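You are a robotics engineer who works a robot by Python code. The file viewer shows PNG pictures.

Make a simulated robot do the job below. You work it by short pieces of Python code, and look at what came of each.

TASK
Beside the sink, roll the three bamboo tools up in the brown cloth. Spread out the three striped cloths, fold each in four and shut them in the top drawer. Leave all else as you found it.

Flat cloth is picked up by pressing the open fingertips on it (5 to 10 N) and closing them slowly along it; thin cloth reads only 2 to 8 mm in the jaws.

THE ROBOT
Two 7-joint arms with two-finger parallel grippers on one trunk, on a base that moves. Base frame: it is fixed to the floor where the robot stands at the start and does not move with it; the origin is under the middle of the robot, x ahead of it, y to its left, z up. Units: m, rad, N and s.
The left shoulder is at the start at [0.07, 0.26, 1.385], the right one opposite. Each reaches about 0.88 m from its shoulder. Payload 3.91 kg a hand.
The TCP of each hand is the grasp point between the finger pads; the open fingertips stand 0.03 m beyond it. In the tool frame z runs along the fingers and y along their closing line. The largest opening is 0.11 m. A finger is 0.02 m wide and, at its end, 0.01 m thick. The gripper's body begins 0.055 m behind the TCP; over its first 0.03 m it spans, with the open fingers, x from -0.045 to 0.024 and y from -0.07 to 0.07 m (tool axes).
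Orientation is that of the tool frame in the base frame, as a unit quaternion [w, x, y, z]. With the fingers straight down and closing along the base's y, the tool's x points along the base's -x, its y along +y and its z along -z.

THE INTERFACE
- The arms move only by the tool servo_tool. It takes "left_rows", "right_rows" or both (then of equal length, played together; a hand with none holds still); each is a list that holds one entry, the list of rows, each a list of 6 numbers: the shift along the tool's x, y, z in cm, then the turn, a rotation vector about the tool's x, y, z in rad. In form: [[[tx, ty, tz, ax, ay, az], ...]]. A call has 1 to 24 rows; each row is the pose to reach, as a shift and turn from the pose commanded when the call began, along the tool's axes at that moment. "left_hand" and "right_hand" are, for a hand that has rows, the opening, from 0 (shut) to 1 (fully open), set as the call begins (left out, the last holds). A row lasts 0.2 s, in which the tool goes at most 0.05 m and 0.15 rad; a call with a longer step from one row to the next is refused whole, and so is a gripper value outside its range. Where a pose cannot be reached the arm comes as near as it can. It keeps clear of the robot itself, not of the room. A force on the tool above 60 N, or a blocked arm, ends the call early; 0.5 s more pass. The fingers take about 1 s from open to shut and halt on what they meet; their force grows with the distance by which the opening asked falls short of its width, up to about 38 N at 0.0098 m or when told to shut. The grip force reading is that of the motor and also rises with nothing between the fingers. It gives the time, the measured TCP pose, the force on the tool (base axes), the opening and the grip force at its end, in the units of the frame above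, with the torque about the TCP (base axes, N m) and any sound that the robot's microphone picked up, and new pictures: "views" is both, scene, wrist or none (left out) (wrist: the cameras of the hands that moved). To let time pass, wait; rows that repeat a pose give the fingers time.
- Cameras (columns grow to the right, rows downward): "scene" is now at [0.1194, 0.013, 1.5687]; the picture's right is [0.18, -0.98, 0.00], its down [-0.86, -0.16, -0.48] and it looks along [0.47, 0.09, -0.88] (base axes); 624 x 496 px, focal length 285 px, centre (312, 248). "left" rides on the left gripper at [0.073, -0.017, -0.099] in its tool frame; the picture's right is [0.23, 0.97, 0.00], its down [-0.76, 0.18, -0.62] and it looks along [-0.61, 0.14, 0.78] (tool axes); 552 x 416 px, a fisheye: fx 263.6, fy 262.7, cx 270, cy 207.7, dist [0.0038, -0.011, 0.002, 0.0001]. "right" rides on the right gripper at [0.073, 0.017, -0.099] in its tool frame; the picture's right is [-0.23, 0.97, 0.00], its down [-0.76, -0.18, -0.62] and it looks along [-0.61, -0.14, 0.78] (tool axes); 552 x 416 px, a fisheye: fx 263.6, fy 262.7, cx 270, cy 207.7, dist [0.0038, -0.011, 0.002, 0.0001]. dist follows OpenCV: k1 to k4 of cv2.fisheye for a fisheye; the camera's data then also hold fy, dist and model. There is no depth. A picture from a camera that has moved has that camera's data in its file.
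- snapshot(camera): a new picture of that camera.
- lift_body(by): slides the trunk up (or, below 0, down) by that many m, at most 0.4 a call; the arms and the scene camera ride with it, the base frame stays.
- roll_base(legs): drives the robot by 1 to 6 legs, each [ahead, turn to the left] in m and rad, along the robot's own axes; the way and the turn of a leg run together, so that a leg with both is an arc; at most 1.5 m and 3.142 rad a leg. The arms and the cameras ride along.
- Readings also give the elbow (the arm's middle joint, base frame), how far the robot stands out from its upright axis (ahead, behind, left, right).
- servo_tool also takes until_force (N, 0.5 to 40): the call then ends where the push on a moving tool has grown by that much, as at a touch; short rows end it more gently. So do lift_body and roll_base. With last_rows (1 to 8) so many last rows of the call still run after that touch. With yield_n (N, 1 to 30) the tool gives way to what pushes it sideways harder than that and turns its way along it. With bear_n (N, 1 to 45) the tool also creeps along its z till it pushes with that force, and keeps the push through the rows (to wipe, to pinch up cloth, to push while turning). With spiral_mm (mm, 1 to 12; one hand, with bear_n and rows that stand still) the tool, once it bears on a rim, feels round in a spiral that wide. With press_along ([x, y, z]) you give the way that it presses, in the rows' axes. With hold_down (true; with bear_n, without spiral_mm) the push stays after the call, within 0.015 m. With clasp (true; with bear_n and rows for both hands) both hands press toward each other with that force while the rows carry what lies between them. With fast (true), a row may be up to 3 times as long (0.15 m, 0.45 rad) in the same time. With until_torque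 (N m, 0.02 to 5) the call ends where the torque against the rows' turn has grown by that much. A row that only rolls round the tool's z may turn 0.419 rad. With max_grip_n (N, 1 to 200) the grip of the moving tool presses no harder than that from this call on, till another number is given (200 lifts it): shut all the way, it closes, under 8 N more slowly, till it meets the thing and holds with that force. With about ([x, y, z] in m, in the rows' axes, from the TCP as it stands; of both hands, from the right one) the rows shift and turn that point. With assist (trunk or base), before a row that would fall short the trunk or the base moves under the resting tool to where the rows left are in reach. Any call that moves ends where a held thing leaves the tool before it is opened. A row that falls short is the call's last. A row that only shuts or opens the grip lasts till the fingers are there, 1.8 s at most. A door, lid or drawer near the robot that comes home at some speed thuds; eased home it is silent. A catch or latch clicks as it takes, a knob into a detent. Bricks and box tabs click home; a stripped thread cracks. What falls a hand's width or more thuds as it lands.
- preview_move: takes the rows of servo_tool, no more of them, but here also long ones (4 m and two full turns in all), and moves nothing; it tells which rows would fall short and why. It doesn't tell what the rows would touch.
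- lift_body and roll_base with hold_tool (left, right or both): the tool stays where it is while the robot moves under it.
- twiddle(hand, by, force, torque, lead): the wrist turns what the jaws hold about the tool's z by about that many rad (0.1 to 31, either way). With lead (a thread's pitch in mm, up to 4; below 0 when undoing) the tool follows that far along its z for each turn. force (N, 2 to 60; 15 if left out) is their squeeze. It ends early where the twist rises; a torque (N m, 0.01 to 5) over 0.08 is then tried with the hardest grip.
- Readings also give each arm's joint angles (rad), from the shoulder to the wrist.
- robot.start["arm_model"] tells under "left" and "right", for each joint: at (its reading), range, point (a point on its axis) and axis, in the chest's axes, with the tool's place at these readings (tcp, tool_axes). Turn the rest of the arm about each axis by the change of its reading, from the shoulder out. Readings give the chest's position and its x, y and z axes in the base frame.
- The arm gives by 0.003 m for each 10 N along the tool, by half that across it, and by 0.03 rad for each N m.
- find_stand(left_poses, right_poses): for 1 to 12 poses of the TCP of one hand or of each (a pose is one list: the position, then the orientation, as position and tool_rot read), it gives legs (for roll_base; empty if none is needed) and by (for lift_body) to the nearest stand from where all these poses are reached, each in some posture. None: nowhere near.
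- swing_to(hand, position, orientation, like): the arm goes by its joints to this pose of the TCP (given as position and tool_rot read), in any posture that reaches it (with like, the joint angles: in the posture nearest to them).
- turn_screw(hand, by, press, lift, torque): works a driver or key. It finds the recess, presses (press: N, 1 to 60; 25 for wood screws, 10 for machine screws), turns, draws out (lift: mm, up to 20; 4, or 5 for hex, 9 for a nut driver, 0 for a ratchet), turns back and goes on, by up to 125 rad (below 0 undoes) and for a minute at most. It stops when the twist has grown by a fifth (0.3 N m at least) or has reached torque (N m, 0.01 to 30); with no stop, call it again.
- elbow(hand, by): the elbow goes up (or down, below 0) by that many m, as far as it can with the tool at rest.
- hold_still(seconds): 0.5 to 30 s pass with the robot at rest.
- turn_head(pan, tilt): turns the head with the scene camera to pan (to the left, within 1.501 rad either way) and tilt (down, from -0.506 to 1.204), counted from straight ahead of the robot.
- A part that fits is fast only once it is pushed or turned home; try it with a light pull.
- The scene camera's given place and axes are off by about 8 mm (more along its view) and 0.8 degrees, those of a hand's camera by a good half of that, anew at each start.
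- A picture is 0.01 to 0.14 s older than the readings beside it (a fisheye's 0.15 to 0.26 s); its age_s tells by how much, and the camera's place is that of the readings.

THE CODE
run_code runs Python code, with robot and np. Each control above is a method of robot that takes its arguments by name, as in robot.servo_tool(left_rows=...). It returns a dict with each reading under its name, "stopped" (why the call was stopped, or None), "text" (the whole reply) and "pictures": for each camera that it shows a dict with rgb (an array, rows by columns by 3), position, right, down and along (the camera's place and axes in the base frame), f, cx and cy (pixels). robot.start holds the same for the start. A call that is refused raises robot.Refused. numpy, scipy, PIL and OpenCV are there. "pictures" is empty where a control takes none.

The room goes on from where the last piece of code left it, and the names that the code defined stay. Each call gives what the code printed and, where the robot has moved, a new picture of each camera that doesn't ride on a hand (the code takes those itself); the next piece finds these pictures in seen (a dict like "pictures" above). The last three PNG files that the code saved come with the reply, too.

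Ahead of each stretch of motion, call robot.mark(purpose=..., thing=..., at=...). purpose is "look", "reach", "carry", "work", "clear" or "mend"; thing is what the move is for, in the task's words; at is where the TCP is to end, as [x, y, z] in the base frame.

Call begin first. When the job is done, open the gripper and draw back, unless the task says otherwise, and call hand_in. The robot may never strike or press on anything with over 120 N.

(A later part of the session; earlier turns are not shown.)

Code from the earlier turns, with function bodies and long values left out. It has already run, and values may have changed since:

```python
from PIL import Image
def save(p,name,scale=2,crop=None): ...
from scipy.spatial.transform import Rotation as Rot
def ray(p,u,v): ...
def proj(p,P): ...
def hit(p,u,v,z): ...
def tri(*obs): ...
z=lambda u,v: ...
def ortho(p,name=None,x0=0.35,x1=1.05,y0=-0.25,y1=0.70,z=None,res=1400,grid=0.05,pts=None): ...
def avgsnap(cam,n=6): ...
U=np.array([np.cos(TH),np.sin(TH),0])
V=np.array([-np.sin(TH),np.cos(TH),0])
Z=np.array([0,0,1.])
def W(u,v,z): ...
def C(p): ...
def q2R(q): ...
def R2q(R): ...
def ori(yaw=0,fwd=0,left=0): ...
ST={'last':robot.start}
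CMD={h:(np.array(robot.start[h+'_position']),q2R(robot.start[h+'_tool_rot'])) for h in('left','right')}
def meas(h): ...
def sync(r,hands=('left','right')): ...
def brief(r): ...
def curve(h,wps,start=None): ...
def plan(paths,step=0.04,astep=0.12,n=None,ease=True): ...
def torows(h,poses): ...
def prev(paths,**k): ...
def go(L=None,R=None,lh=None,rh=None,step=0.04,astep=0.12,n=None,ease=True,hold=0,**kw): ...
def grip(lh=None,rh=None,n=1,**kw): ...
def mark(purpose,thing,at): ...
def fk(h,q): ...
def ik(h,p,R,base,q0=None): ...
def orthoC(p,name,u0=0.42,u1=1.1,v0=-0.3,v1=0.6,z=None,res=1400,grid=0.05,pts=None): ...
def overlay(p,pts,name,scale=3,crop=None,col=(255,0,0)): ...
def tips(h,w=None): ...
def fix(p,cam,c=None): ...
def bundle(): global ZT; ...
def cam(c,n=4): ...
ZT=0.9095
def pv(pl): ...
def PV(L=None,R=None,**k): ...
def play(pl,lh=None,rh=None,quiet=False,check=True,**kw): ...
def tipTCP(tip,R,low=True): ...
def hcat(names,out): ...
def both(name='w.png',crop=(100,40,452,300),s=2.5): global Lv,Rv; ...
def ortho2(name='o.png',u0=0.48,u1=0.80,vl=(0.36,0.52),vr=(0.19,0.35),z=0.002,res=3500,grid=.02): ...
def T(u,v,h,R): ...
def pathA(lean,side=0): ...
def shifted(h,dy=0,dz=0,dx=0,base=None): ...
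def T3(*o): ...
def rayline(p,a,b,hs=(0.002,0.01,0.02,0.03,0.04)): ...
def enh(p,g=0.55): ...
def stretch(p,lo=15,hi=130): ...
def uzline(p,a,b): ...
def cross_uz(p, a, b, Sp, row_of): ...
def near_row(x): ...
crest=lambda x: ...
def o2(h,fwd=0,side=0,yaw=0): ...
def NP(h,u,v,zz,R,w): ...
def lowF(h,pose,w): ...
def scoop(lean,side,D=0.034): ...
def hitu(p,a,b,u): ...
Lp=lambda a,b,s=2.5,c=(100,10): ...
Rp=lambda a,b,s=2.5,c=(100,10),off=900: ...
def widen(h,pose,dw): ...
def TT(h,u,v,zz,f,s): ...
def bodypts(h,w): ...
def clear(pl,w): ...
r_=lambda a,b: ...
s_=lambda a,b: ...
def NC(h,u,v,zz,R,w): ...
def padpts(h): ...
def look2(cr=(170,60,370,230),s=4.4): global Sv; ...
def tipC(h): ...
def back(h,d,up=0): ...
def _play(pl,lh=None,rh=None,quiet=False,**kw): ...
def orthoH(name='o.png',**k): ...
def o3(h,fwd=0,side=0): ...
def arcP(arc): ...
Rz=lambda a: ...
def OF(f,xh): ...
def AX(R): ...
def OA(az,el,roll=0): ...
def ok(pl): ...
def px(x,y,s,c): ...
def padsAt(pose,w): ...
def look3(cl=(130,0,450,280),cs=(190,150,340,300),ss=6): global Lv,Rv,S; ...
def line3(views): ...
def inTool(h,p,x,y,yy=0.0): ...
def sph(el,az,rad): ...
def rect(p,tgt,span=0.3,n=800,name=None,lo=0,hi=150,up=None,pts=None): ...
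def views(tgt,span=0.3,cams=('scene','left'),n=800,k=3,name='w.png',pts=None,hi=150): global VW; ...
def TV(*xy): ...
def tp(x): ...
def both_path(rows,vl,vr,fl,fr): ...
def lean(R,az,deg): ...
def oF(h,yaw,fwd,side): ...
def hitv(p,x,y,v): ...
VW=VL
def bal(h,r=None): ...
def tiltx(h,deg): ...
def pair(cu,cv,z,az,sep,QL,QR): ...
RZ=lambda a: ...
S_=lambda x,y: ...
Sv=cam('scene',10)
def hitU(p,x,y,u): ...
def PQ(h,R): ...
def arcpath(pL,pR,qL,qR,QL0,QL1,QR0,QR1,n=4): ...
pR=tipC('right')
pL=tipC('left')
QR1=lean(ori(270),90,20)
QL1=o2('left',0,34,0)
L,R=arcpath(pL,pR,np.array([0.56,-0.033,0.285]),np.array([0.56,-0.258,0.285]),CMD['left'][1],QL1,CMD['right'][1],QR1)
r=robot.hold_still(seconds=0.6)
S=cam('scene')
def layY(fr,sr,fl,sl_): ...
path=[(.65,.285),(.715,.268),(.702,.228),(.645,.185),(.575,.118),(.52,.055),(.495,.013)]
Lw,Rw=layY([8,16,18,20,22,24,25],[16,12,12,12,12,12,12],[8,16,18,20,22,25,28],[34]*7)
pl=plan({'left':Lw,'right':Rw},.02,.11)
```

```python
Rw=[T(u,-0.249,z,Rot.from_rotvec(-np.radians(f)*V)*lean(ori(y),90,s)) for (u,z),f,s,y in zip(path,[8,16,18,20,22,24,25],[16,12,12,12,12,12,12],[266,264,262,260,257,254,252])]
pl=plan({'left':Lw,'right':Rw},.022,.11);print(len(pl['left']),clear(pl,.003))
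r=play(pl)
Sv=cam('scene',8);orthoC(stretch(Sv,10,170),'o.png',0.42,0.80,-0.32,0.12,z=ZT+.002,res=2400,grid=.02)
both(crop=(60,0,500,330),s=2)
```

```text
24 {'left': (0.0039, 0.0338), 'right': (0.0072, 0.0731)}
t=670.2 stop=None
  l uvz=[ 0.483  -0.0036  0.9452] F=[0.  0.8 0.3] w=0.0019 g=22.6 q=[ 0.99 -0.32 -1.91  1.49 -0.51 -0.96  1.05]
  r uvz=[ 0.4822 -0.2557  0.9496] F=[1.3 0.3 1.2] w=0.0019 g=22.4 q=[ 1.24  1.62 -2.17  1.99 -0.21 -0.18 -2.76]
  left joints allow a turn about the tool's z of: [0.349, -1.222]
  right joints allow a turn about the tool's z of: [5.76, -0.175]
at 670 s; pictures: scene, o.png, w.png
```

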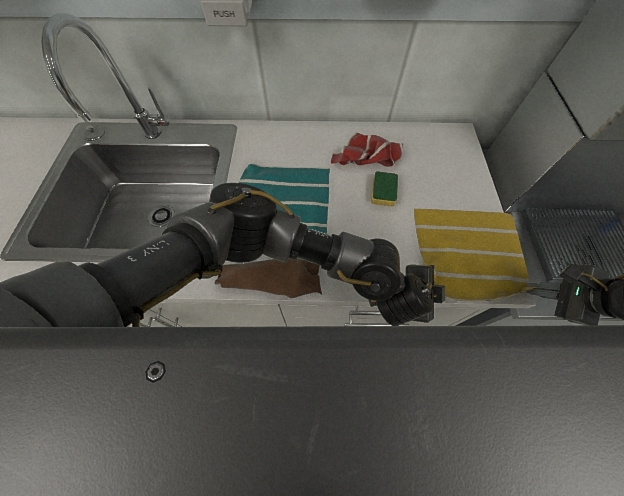

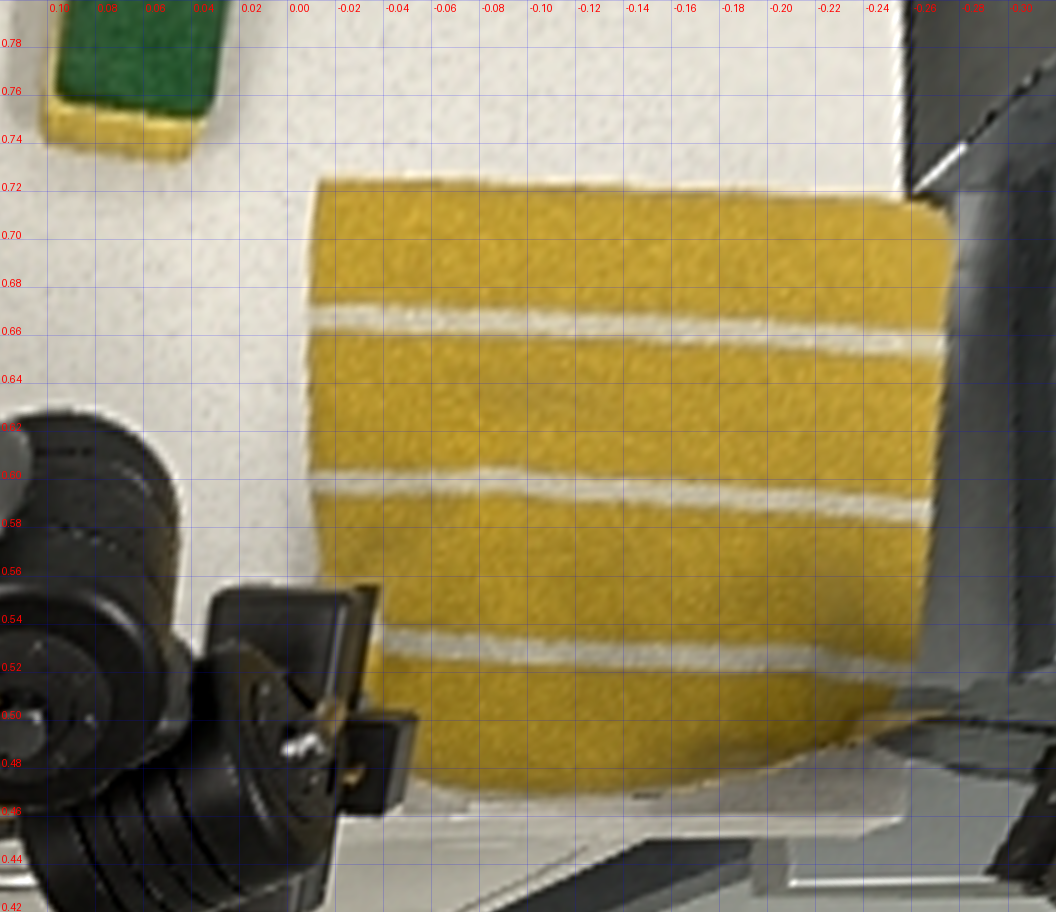

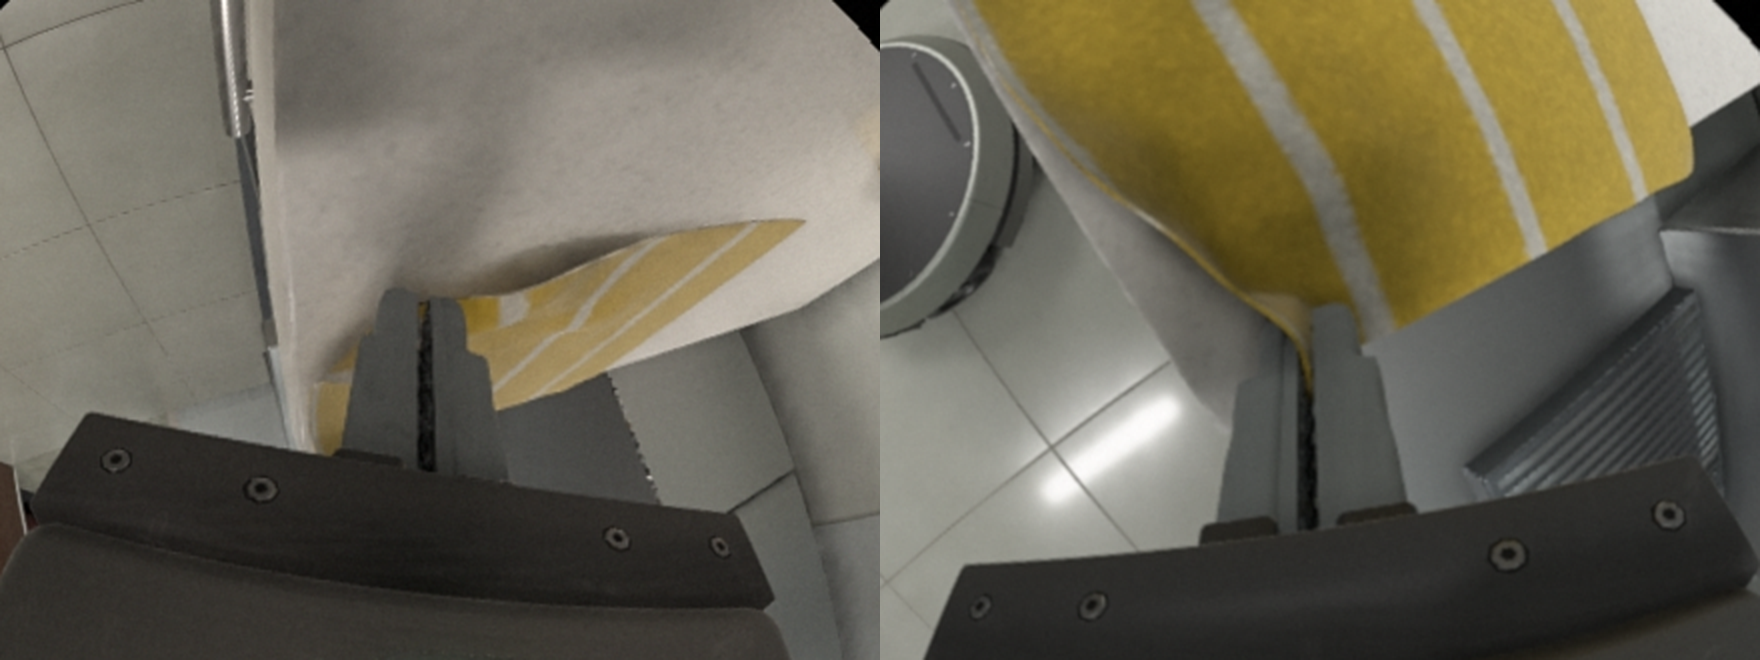

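```python
Sv=cam('scene',12);orthoC(stretch(Sv,10,170),'o.png',0.82,1.09,-0.06,0.26,z=ZT+.01,res=3600,grid=.02)
```

```text
at 670 s; pictures: o.png
```

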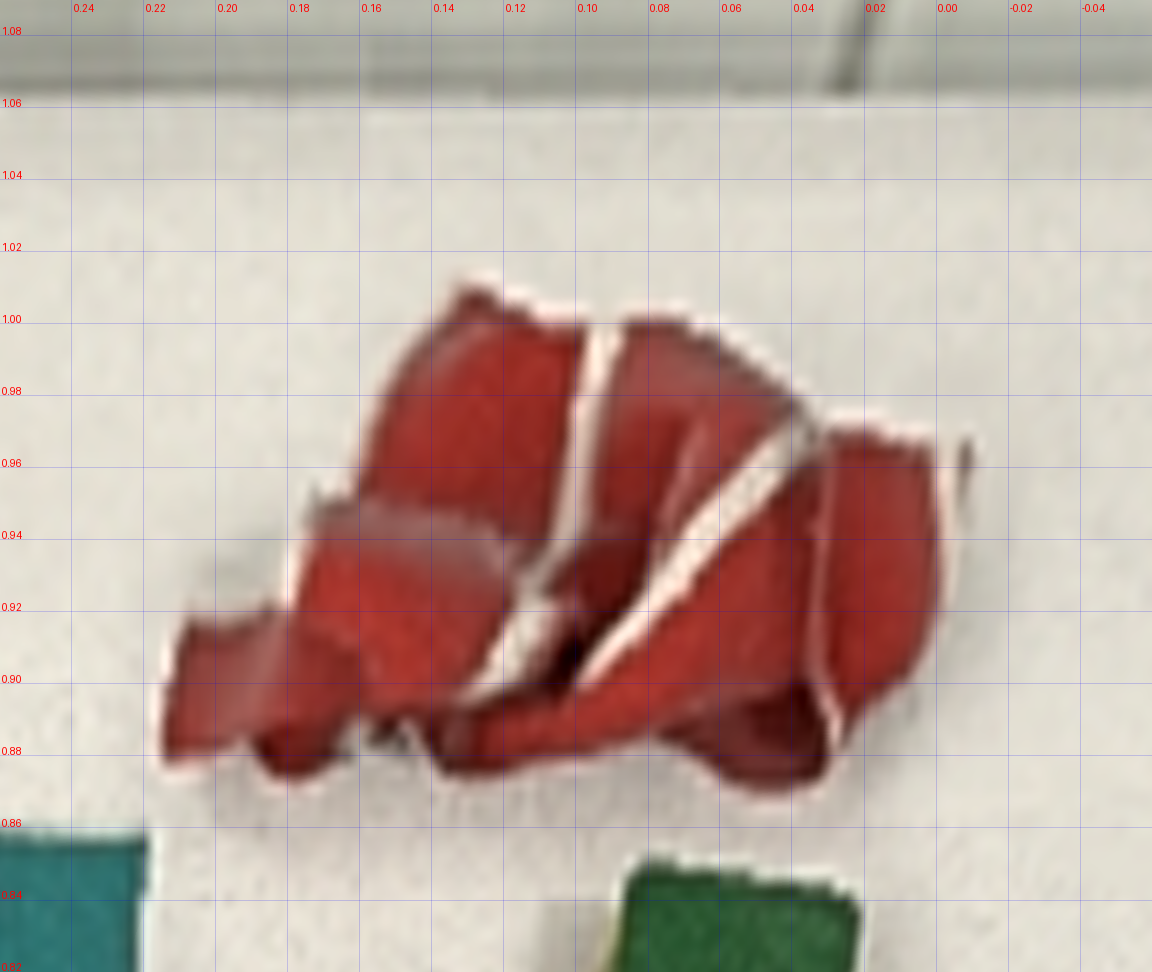

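```python
QL=CMD['left'][1];QR=CMD['right'][1]
Lw=[T(.492,-.020,.019,QL),T(.478,-.010,.024,QL),T(.462,0.0,.045,QL)]
Rw=[T(.492,-.249,.018,QR),T(.478,-.254,.022,QR),T(.462,-.258,.045,QR)]
pl=plan({'left':Lw,'right':Rw},.009,.1);print(len(pl['left']),clear(pl,.03),pv(pl)['text'][:200])
mark('clear','yellow striped cloth',Rw[-1][0])
r=play(pl,lh=.03,rh=.03)
Lw=[T(.55,.10,.12,oF('left',-120,25,20)),T(.80,.26,.11,oF('left',-180,35,10))]
Rw=[T(.55,-.20,.12,oF('right',225,25,10)),T(.82,-.06,.11,oF('right',180,35,10))]
pl=plan({'left':Lw,'right':Rw},.04,.13);print(len(pl['left']),clear(pl,.03),pv(pl)['text'][:200])
mark('reach','red striped cloth',Lw[-1][0])
r=play(pl)
Sv=cam('scene',6);orthoC(stretch(Sv,10,170),'o.png',0.42,0.80,-0.32,0.12,z=ZT+.002,res=2000,grid=.02)
views((0.93,0.11,0.015),0.3,cams=('left','right'),n=900,k=5,hi=170)
```

```text
7 {'left': (0.0019, 0.0386), 'right': (0.0062, 0.0772)} every row is in reach
t=672.2 stop=None
  l uvz=[0.4502 0.017  0.9768] F=[0.3 0.7 0.2] w=0.0300 g=0.2 q=[ 0.89 -0.26 -1.76  1.68 -0.7  -1.15  1.05]
  r uvz=[ 0.4495 -0.2647  0.9813] F=[1.2 0.3 0.2] w=0.0300 g=0.1 q=[ 1.24  1.77 -2.09  2.08 -0.3  -0.16 -2.8 ]
  left joints allow a turn about the tool's z of: [0.873, -1.571]
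  right joints allow a turn about the tool's z of: [5.76, -0.175]
14 {'left': (0.0419, 0.0873), 'right': (0.0481, 0.1225)} every row is in reach
t=676.1 stop=None
  l uvz=[0.7834 0.2659 1.0439] F=[0.4 0.2 0.3] w=0.0300 g=0.0 q=[ 1.59  0.06 -2.05  1.47 -0.79 -0.49 -0.3 ]
  r uvz=[ 0.8037 -0.0656  1.0437] F=[1.3 0.2 0.3] w=0.0300 g=0.2 q=[ 1.38  0.88 -1.7   1.62 -0.69 -0.38 -1.04]
  left joints allow a turn about the tool's z of: [2.967, -6.109]
  right joints allow a turn about the tool's z of: [4.363, -2.269]
at 676 s; pictures: scene, o.png, w.png
```

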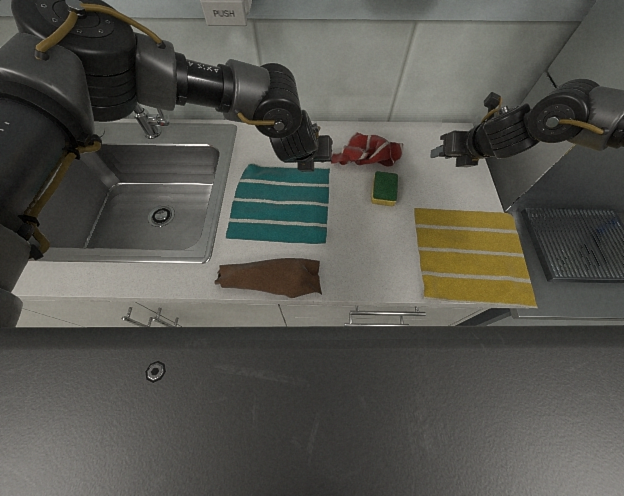

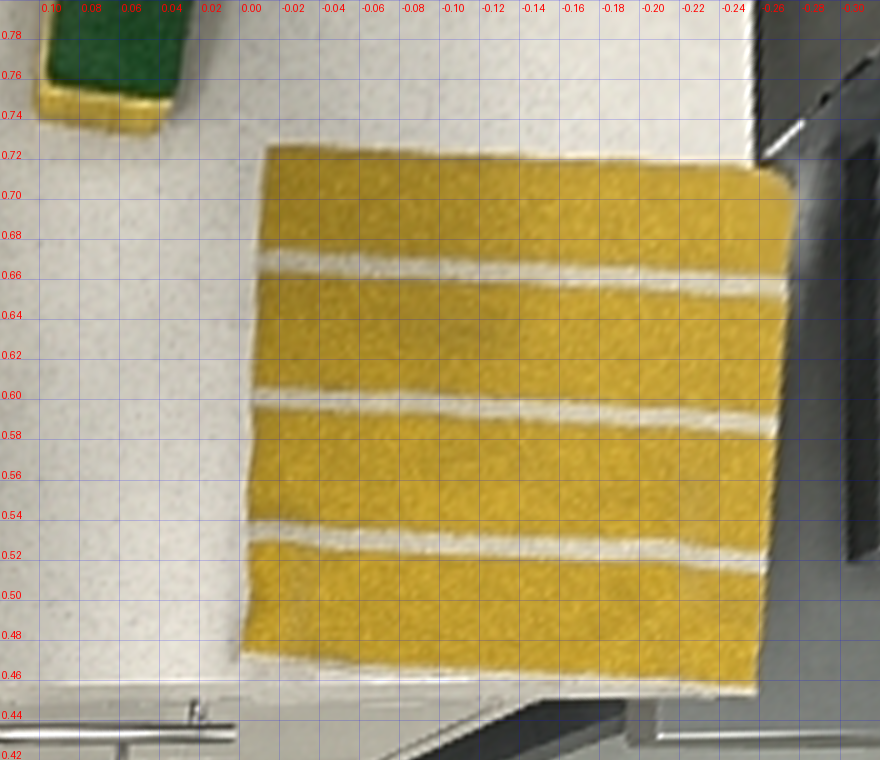

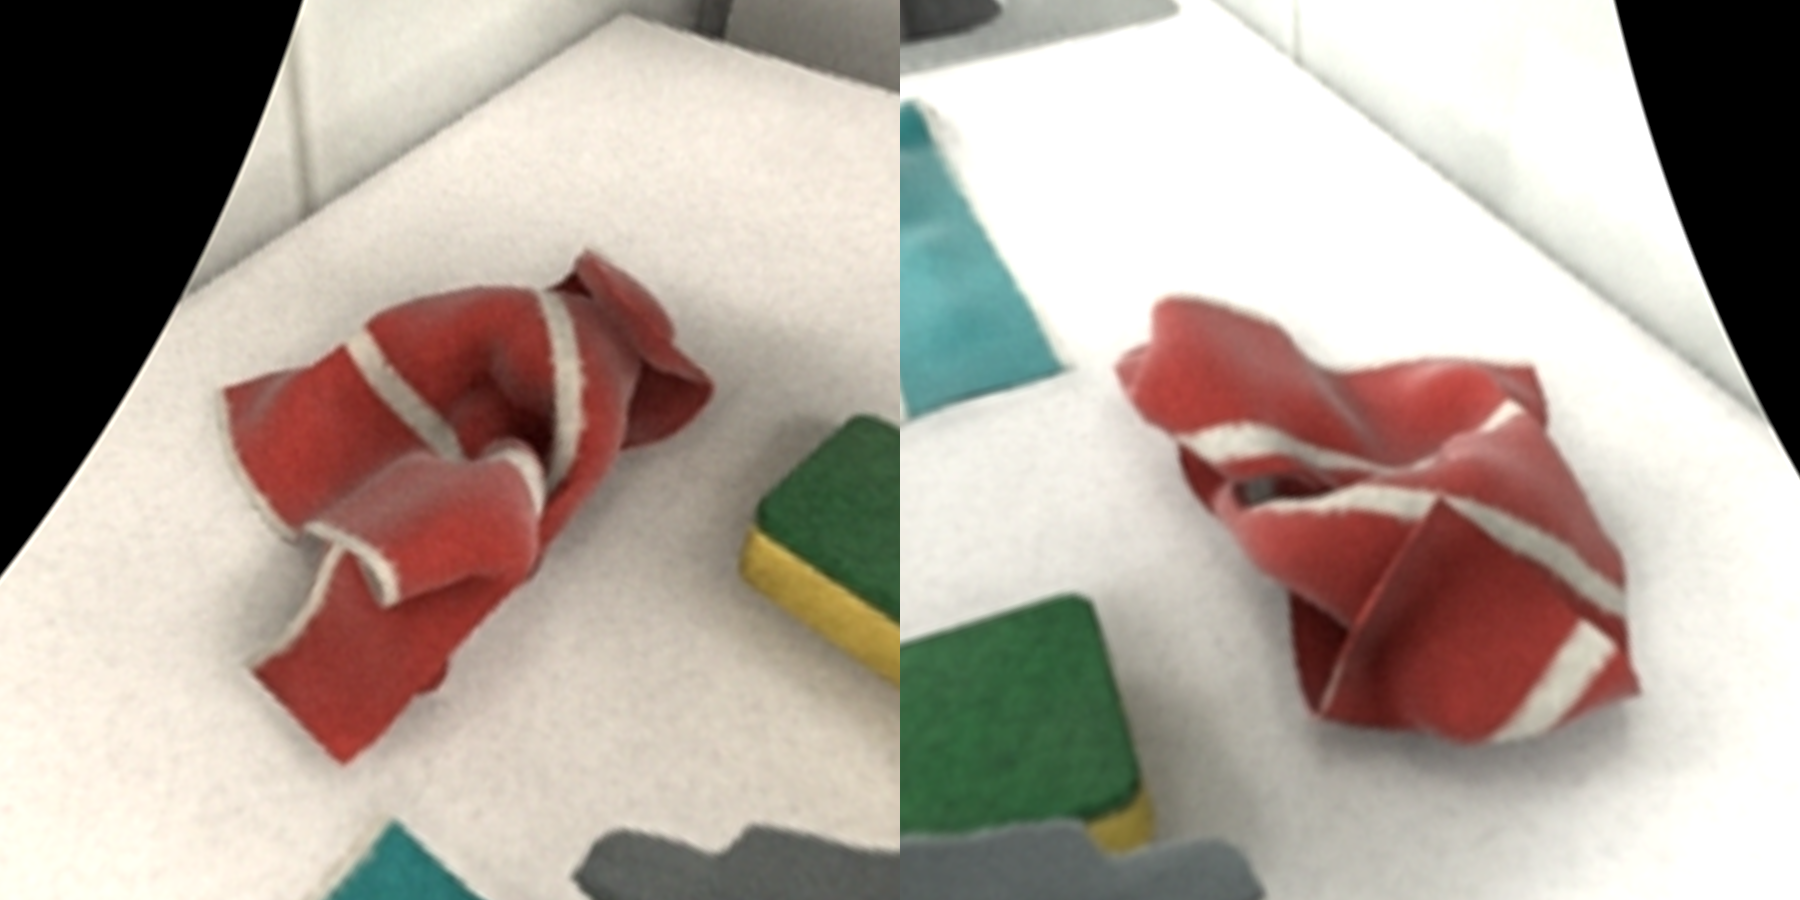

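```python
print('R1',TV((225,388),(1535,368)))
print('R3',TV((588,252),(1440,497)))
print('e3',TV((712,385),(1325,712)))
print('top',TV((390,602),(1160,303)),TV((308,527),(1275,325)))
print('fold',TV((345,762),(1118,370)))
VW0=dict(VW)
views((0.93,0.17,0.015),0.17,cams=('left','scene'),n=900,k=10,hi=170)
```

```text
R1 (array([1.0228, 0.125 , 0.0015]), [0.0013, 0.0013])
R3 (array([0.92  , 0.0448, 0.0603]), [0.002, 0.002])
e3 (array([0.8746, 0.0287, 0.0155]), [0.0005, 0.0005])
top (array([0.8954, 0.1834, 0.0406]), [0.0015, 0.0015]) (array([0.9353, 0.1703, 0.0267]), [0.0016, 0.0016])
fold (array([ 0.887 ,  0.2101, -0.0016]), [0.0032, 0.0032])
at 676 s; pictures: w.png
```

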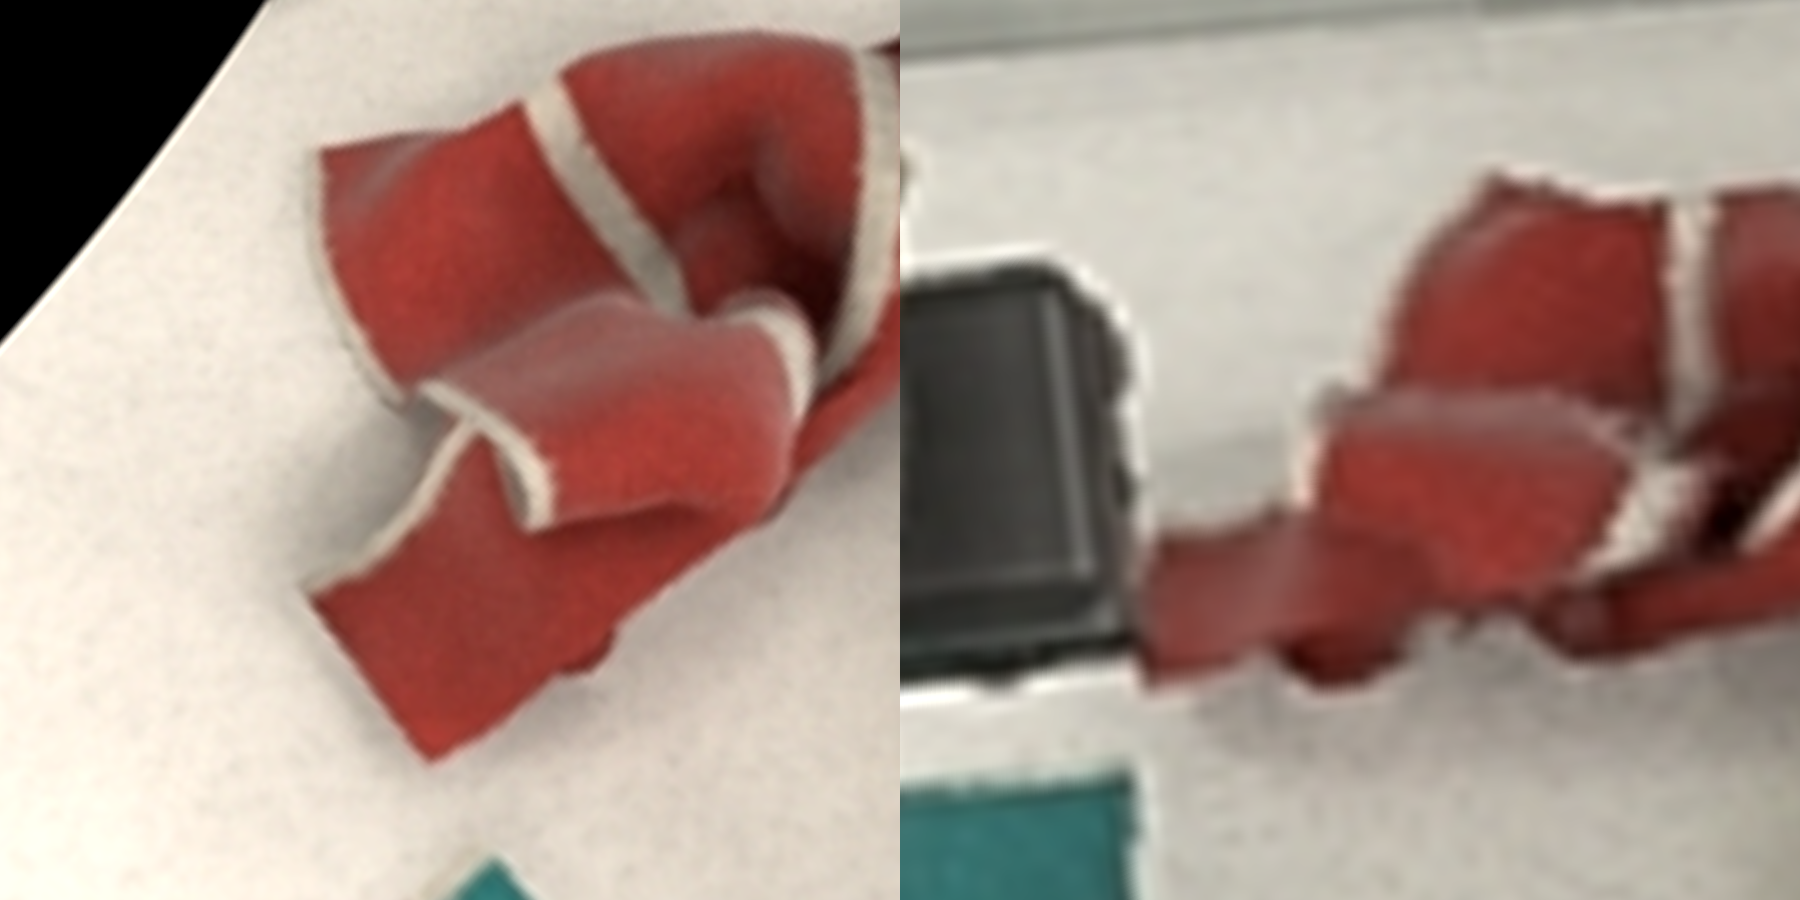

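```python
print('R2',TV((303,588),(1150,540)))
print('fold',TV((432,762),(1145,690)))
print('hem',TV((470,430),(1290,510)),TV((385,548),(1240,535)))
print('R1',TV((318,150),(1492,175)))
views((0.92,0.035,0.04),0.15,cams=('left','scene','right'),n=700,k=10,hi=170)
```

```text
R2 (array([ 0.9323,  0.2063, -0.0031]), [0.003, 0.003])
fold (array([ 0.8886,  0.2123, -0.0003]), [0.0016, 0.0016])
hem (array([0.9155, 0.1787, 0.0261]), [0.0096, 0.0096]) (array([0.927 , 0.19  , 0.0009]), [0.0025, 0.0025])
R1 (array([1.0207, 0.1284, 0.0041]), [0.0014, 0.0014])
at 676 s; pictures: none, as the robot has not moved
```

```python
VW3=dict(VW)
hcat(['v_left.png','v_right.png'],'w.png');hcat(['v_scene.png','v_right.png'],'w2.png')
```

```text
Traceback (most recent call last):
  File "code281", line 2, in <module>
    hcat(['v_left.png','v_right.png'],'w.png');hcat(['v_scene.png','v_right.png'],'w2.png')
    ~~~~^^^^^^^^^^^^^^^^^^^^^^^^^^^^^^^^^^^^^^
  File "code24", line 14, in hcat
    ims=[Image.open(n).convert('RGB') for n in names];I=Image.new('RGB',(sum(i.width for i in ims),max(i.height for i in ims)));x=0
         ~~~~~~~~~~^^^
FileNotFoundError: [Errno 2] No such file or directory: 'v_left.png'
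at 676 s; pictures: none, as the robot has not moved
```

```python
Image.fromarray(np.hstack([VW[c]['rgb'] for c in ('left','scene')])).save('a.png')
Image.fromarray(VW['right']['rgb']).save('b.png')
```

```text
at 676 s; pictures: a.png, b.png
```

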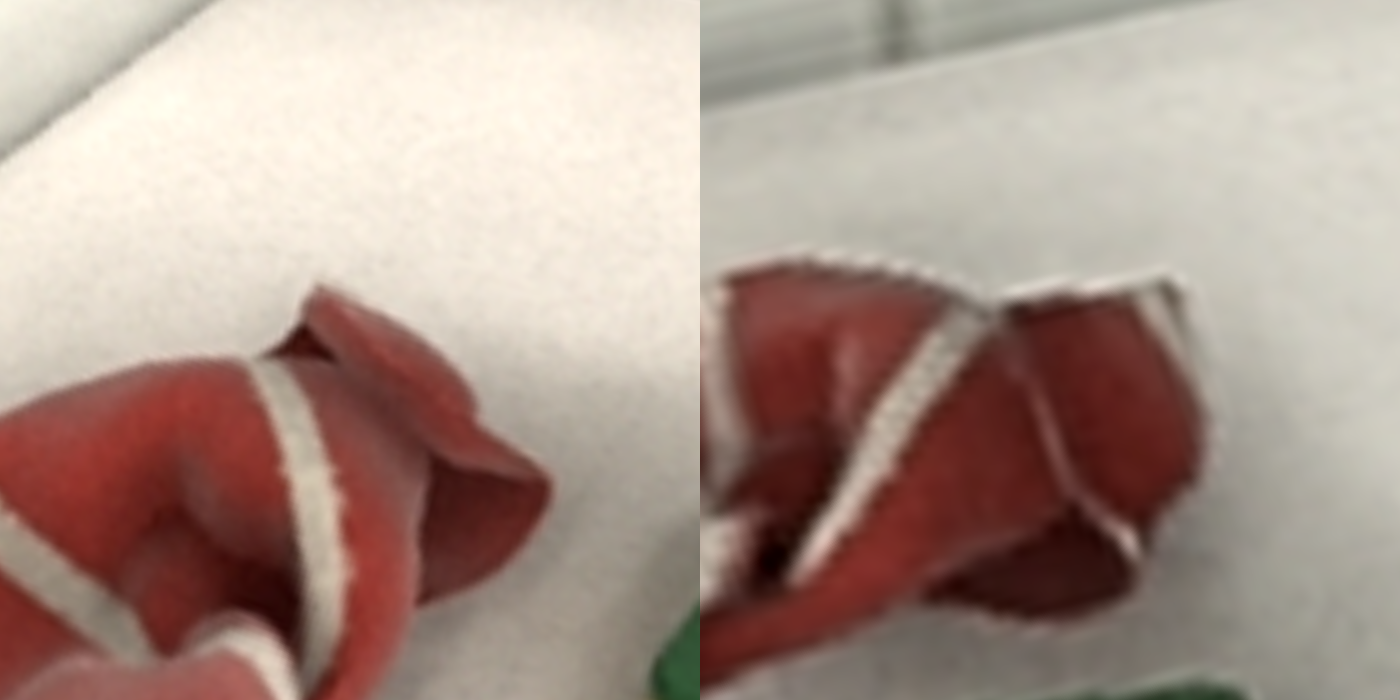

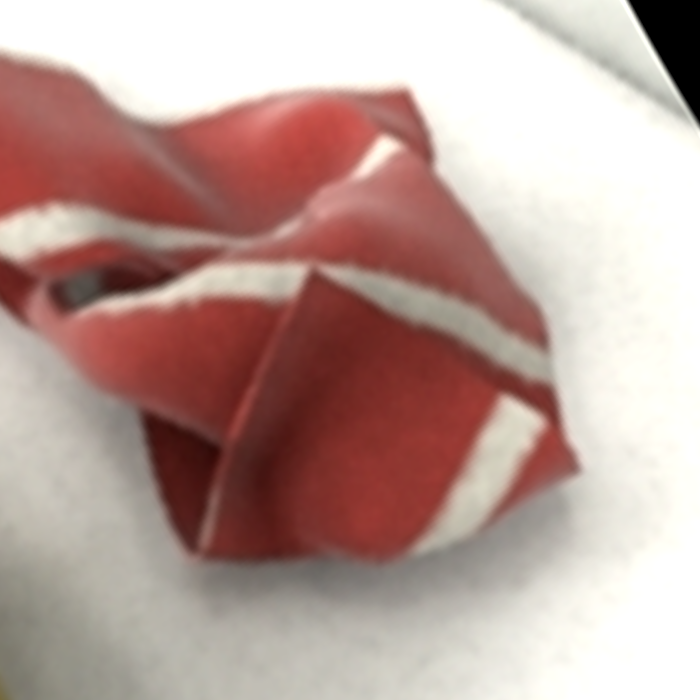

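```python
for s in [(1000,315),(1010,335),(1020,355),(1005,305)]: print('R3',s,TV(s,(1715,268)))
print('stripe',TV((1135,297),(1905,395)),TV((1160,288),(1945,422)))
print('end',TV((1180,290),(1980,468)),TV((320,288),(1980,468)))
print('hem',TV((1070,490),(1630,440)),TV((1138,555),(1603,555)),TV((550,487),(1603,555)),TV((440,455),(1630,440)))
print('heap stripe',TV((800,580),(1490,310)),TV((985,310),(1950,370)))
X=TV((1010,335),(1715,268))[0]
for c in ('left','scene','right'): print(c,proj(VW[c],W(X[0],X[1],ZT+X[2])))
# heap stripe from left/right
print(TV((265,362),(1950,370)))
for l in [(300,440),(315,500),(328,560),(322,630)]:
    for q in [(1880,338),(1800,295),(1715,280),(1620,283),(1530,300)]:
        x,e=TV(l,q)
        if e[0]<.002: print(l,q,x,e)
```

```text
R3 (1000, 315) (array([0.92  , 0.0468, 0.0545]), [0.0011, 0.0011])
R3 (1010, 335) (array([0.9187, 0.0464, 0.0526]), [0.0035, 0.0035])
R3 (1020, 355) (array([0.9172, 0.0459, 0.0507]), [0.0059, 0.0059])
R3 (1005, 305) (array([0.9193, 0.0456, 0.0569]), [0.0005, 0.0005])
stripe (array([0.9411, 0.0085, 0.0312]), [0.0007, 0.0007]) (array([0.9461, 0.0002, 0.0267]), [0.0, 0.0])
end (array([ 0.951 , -0.0081,  0.0174]), [0.0024, 0.0024]) (array([ 0.9496, -0.0097,  0.0187]), [0.0015, 0.0015])
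hem (array([0.8908, 0.0407, 0.0269]), [0.0003, 0.0003]) (array([0.8745, 0.0292, 0.0167]), [0.0022, 0.0022]) (array([0.874 , 0.0288, 0.0141]), [0.0006, 0.0006]) (array([0.8934, 0.0425, 0.0252]), [0.0016, 0.0016])
heap stripe (array([0.8921, 0.0998, 0.0174]), [0.0, 0.0]) (array([ 0.9835,  0.0273, -0.0066]), [0.0034, 0.0034])
left [330.5327813  331.57150195]
scene [300.94418288 320.63504752]
right [309.99770036 283.4398597 ]
(array([0.9586, 0.0136, 0.0145]), [0.0058, 0.0058])
(328, 560) (1530, 300) [0.8976 0.0861 0.0302] [0.0013, 0.0013]
(322, 630) (1530, 300) [0.8983 0.0934 0.02  ] [0.0019, 0.0019]
at 676 s; pictures: none, as the robot has not moved
```

```python
def curvematch(A,B,n=40):
    def dens(P):
        P=np.array(P,float);s=np.r_[0,np.cumsum(np.linalg.norm(np.diff(P,axis=0),axis=1))];t=np.linspace(0,s[-1],n)
        return np.c_[np.interp(t,s,P[:,0]),np.interp(t,s,P[:,1])]
    Bd=dens(B)
    for a in A:
        res=[TV(a,tuple(b)) for b in Bd];i=int(np.argmin([x[1][0] for x in res]));print(a,Bd[i].round(),res[i])
sc=[(800,578),(830,525),(870,455),(915,390),(955,335),(985,312)]
rt=[(1490,312),(1560,297),(1620,283),(1715,280),(1800,297),(1880,338),(1950,370)]
lf=[(320,660),(326,580),(318,500),(298,430),(265,365)]
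curvematch(sc,rt);print();curvematch(lf,rt);print();curvematch(lf,sc)
```

```text
(800, 578) [1502.  309.] (array([0.8949, 0.0993, 0.0156]), [0.0003, 0.0003])
(830, 525) [1538.  302.] (array([0.9007, 0.0905, 0.0225]), [0.0002, 0.0002])
(870, 455) [1599.  288.] (array([0.9106, 0.0783, 0.0303]), [0.0001, 0.0001])
(915, 390) [1672.  281.] (array([0.922 , 0.0648, 0.0354]), [0.0001, 0.0001])
(955, 335) [1782.  293.] (array([0.9422, 0.0494, 0.0299]), [0.0, 0.0])
(985, 312) [1794.  296.] (array([0.9401, 0.043 , 0.0363]), [0.0002, 0.0002])

(320, 660) [1502.  309.] (array([0.8945, 0.0985, 0.0169]), [0.0002, 0.0002])
(326, 580) [1538.  302.] (array([0.8989, 0.0872, 0.0263]), [0.0001, 0.0001])
(318, 500) [1587.  291.] (array([0.9061, 0.0759, 0.0348]), [0.0002, 0.0002])
(298, 430) [1660.  282.] (array([0.9175, 0.0635, 0.0395]), [0.0002, 0.0002])
(265, 365) [1758.  289.] (array([0.9335, 0.0477, 0.0396]), [0.0003, 0.0003])

(320, 660) [804. 571.] (array([0.8944, 0.0984, 0.0172]), [0.0003, 0.0003])
(326, 580) [837. 512.] (array([0.8974, 0.0897, 0.029 ]), [0.0, 0.0])
(318, 500) [875. 448.] (array([0.9048, 0.0789, 0.0379]), [0.0, 0.0])
(298, 430) [918. 386.] (array([0.9161, 0.0658, 0.0418]), [0.0001, 0.0001])
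(265, 365) [972. 322.] (array([0.9334, 0.0482, 0.0404]), [0.0001, 0.0001])
at 676 s; pictures: none, as the robot has not moved
```

```python
def oZY(z,y):
    z=np.array(z,float);z/=np.linalg.norm(z);y=np.array(y,float);y-=z*(y@z);y/=np.linalg.norm(y);x=np.cross(y,z)
    M=np.c_[U,V,Z];return Rot.from_matrix(M@np.c_[x,y,z])
n3=np.array([-0.47,-0.657,0.57])
QG=oZY([0.35,-0.32,-0.88],n3);print(AX(QG))
G=np.array([0.9175,0.041,0.0425]);zz=np.array([0.35,-0.32,-0.88])
ws=[T(*(G-0.06*zz+[-.01,-.02,0]),QG),T(*(G-0.028*zz),QG)]
pl=plan({'right':ws},.025,.12);print(len(pl['right']),clear(pl,.024),pv({'right':pl['right']+[T(*G,QG)]})['text'][:300])
```

```text
[[ 0.87 -0.24  0.43]
 [-0.35 -0.92  0.19]
 [ 0.35 -0.32 -0.88]]
8 {'right': (0.0596, 0.109)} every row is in reach
at 676 s; pictures: scene
```

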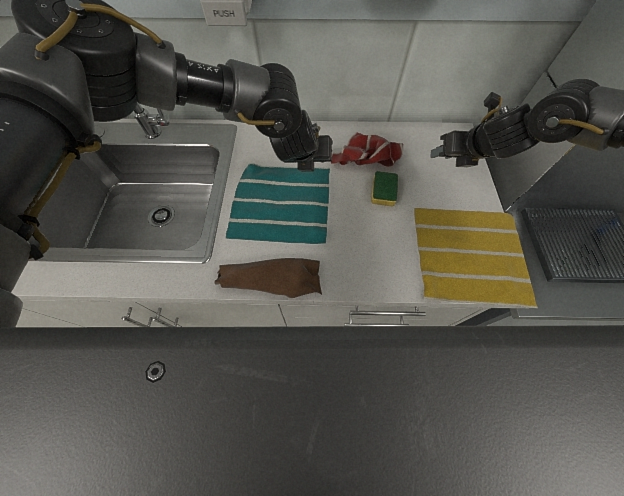

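```python
mark('reach','red striped cloth',T(*G,QG)[0])
r=play(pl,rh=.024)
pts=padsAt('right',T(*G,QG),.024) if False else None
views((0.92,0.045,0.05),0.10,cams=('left','right'),n=800,k=6,hi=170)
```

```text
t=678.4 stop=None
  l uvz=[0.7828 0.2661 1.0434] F=[0.6 0.5 0. ] w=0.0300 g=0.0 q=[ 1.59  0.06 -2.05  1.47 -0.79 -0.49 -0.3 ]
  r uvz=[0.8975 0.059  1.0037] F=[1.3 0.7 0.3] w=0.0239 g=0.0 q=[ 1.36 -0.13 -1.89  0.2  -1.1  -0.22 -0.83]
  right joints allow a turn about the tool's z of: [4.014, -2.618]
at 678 s; pictures: scene, w.png
```

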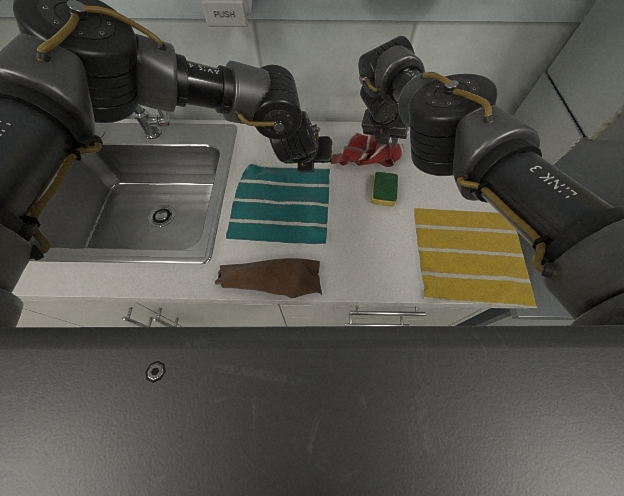

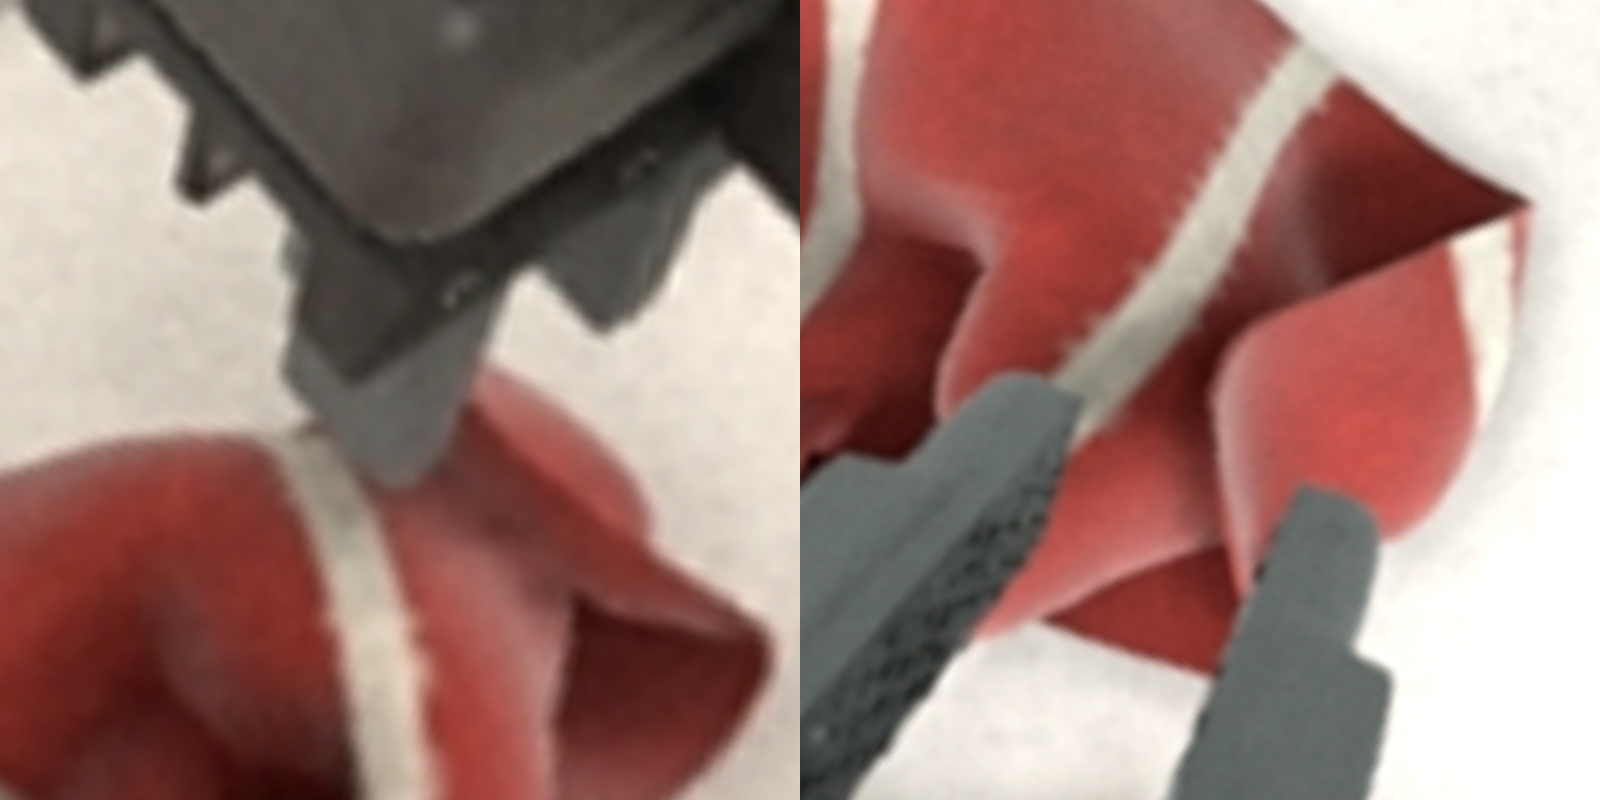

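```python
for q in [(1245,330),(1225,360),(1213,400),(1218,450),(1225,520)]:
    print(q,T3((VW3['right'],315,268),(VW['right'],q[0]-800,q[1])))
for a in [(505,395),(410,335),(270,355),(230,440)]:
    for q in [(1450,243),(1380,272),(1310,302),(1245,330),(1225,360),(1213,400),(1218,450),(1225,520),(1240,580)]:
        x,e=T3((VW3['right'],)+a,(VW['right'],q[0]-800,q[1]))
        if e[0]<.0015: print(a,q,x,e)
print(meas('right')[0]-CMD['right'][0])
```

```text
(1245, 330) (array([0.924 , 0.0431, 0.0578]), [0.0051, 0.0051])
(1225, 360) (array([0.9223, 0.0443, 0.0572]), [0.003, 0.003])
(1213, 400) (array([0.9195, 0.0446, 0.0584]), [0.0006, 0.0006])
(1218, 450) (array([0.9155, 0.0431, 0.0621]), [0.0016, 0.0016])
(1225, 520) (array([0.9102, 0.0411, 0.0676]), [0.0045, 0.0045])
(505, 395) (1450, 243) [0.9417 0.0082 0.0324] [0.0005, 0.0005]
(410, 335) (1310, 302) [0.9327 0.0295 0.0401] [0.0003, 0.0003]
(270, 355) (1225, 520) [0.9042 0.0416 0.045 ] [0.0004, 0.0004]
[ 0.00032583 -0.00051296  0.00065076]
at 678 s; pictures: none, as the robot has not moved
```

```python
p,R=T(*G,QG);tg=(p+R.apply([0.003,0.003,0.0015]),R)
pl=plan({'right':[tg]},.01,.1);print(pv(pl)['text'][:300])
r=play(pl)
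r=grip(rh=0,n=4,max_grip_n=25,check=False)
r=robot.hold_still(seconds=0.5);ST['last']=r;print(r['right_grip_width'],r['right_contact_force'])
views((0.92,0.045,0.05),0.10,cams=('left','right'),n=800,k=4,hi=170)
```

```text
every row is in reach
t=680.2 stop=None
  l uvz=[0.7829 0.2659 1.0433] F=[ 0.6  0.8 -0.1] w=0.0300 g=0.1 q=[ 1.59  0.06 -2.05  1.47 -0.79 -0.49 -0.3 ]
  r uvz=[0.9093 0.0462 0.98  ] F=[1.4 0.4 0.3] w=0.0239 g=0.0 q=[ 1.26 -0.07 -1.16  0.11 -0.82 -0.76 -1.44]
  right joints allow a turn about the tool's z of: [4.538, -1.571]
t=682.3 stop=None
  l uvz=[0.7829 0.2661 1.0433] F=[0.3 0.6 0.1] w=0.0300 g=0.0 q=[ 1.59  0.06 -2.05  1.47 -0.79 -0.49 -0.3 ]
  r uvz=[0.9094 0.0464 0.9801] F=[1.3 0.3 0.3] w=0.0019 g=23.9 q=[ 1.26 -0.07 -1.15  0.11 -0.81 -0.77 -1.45]
  right joints allow a turn about the tool's z of: [4.538, -1.571]
0.0019 [1.2, 0.6, 0.4]
at 683 s; pictures: scene, w.png
```

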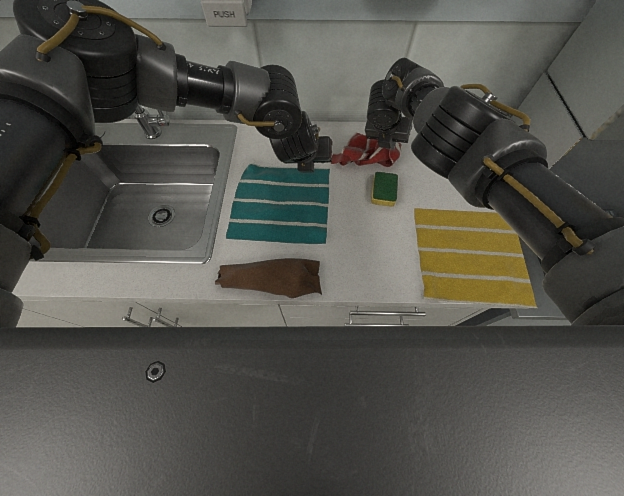

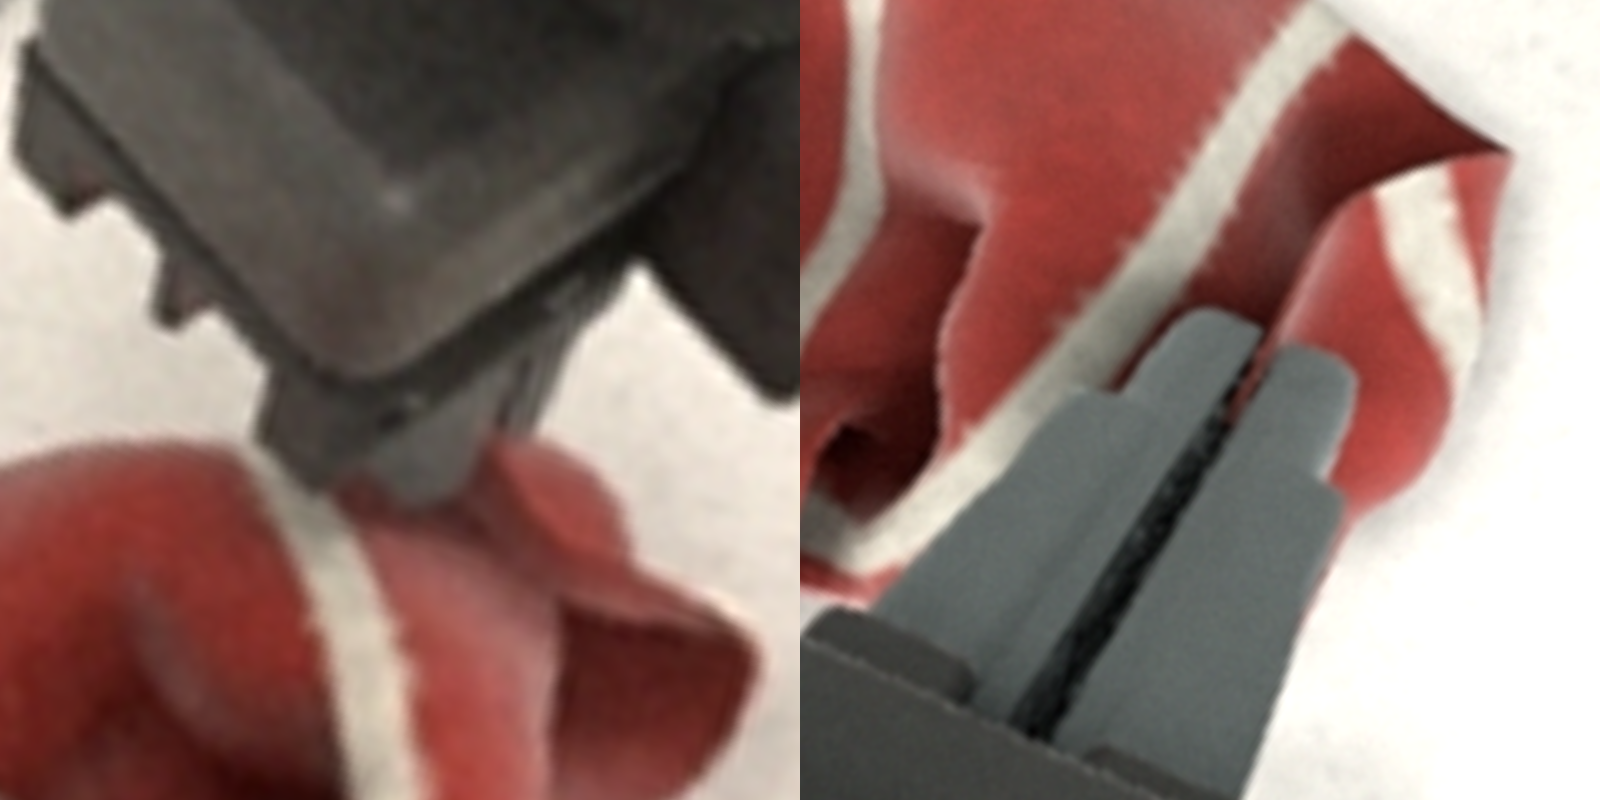

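```python
QR0=CMD['right'][1]
Rw=[T(.915,.045,.12,QR0),T(.92,.06,.25,lean(ori(150),-15,32)),T(.915,.06,.38,lean(ori(135),-5,34)),T(.86,.055,.43,lean(ori(120),0,28)),T(.72,.045,.42,lean(ori(102),0,15)),T(.61,.04,.385,lean(ori(90),60,10))]
QLw=lean(ori(-270),-90,72)
Lw=[T(.77,.29,.13,oF('left',-190,32,16)),T(.73,.31,.16,oF('left',-205,26,26)),T(.69,.32,.18,oF('left',-222,20,38)),T(.66,.31,.19,oF('left',-238,13,50)),T(.63,.29,.195,oF('left',-255,6,62)),T(.61,.26,.195,QLw)]
pl=plan({'left':Lw,'right':Rw},.028,.12);print(len(pl['right']),clear(pl,.03),pv(pl)['text'][:500])
```

```text
25 {'left': (0.1054, 0.1468), 'right': (0.0496, 0.0995)} every row is in reach
at 683 s; pictures: scene
```

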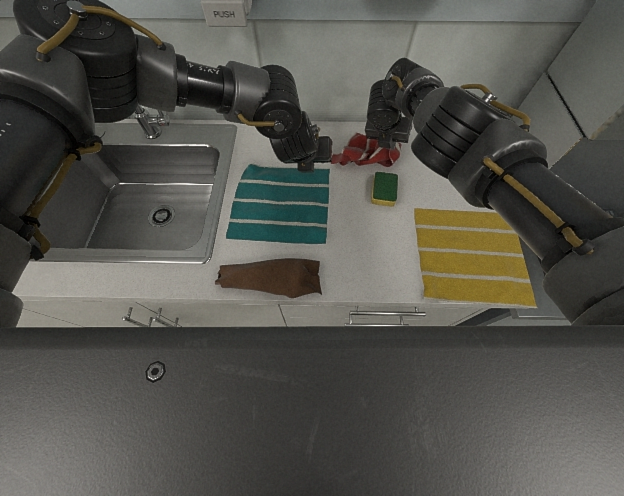

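```python
pl=plan({'left':Lw,'right':Rw},.024,.12)
mark('carry','red striped cloth',Rw[-1][0])
r=play(pl)
r=robot.hold_still(seconds=1.5);ST['last']=r;print(r['right_grip_width'],r['right_contact_force'])
S=cam('scene');save(S,'s.png',3,(280,0,624,330))
views((0.61,0.06,0.2),0.42,cams=('scene','left'),n=800,k=4)
Rv=cam('right');save(Rv,'r.png',2)
```

```text
t=690.9 stop=None
  l uvz=[0.6088 0.2893 1.1136] F=[-0.1  0.5  0.6] w=0.0300 g=0.1 q=[ 1.43  0.65 -2.08  1.92  0.11  0.24 -1.97]
  r uvz=[0.6068 0.0348 1.323 ] F=[1.1 0.4 0.1] w=0.0019 g=23.0 q=[ 2.34  0.69 -1.93  2.13 -1.21  0.5   1.5 ]
  left joints allow a turn about the tool's z of: [1.047, -5.061]
  right joints allow a turn about the tool's z of: [1.396, -4.538]
0.0019 [1.0, 0.7, 0.1]
at 696 s; pictures: scene, s.png, w.png, r.png
```

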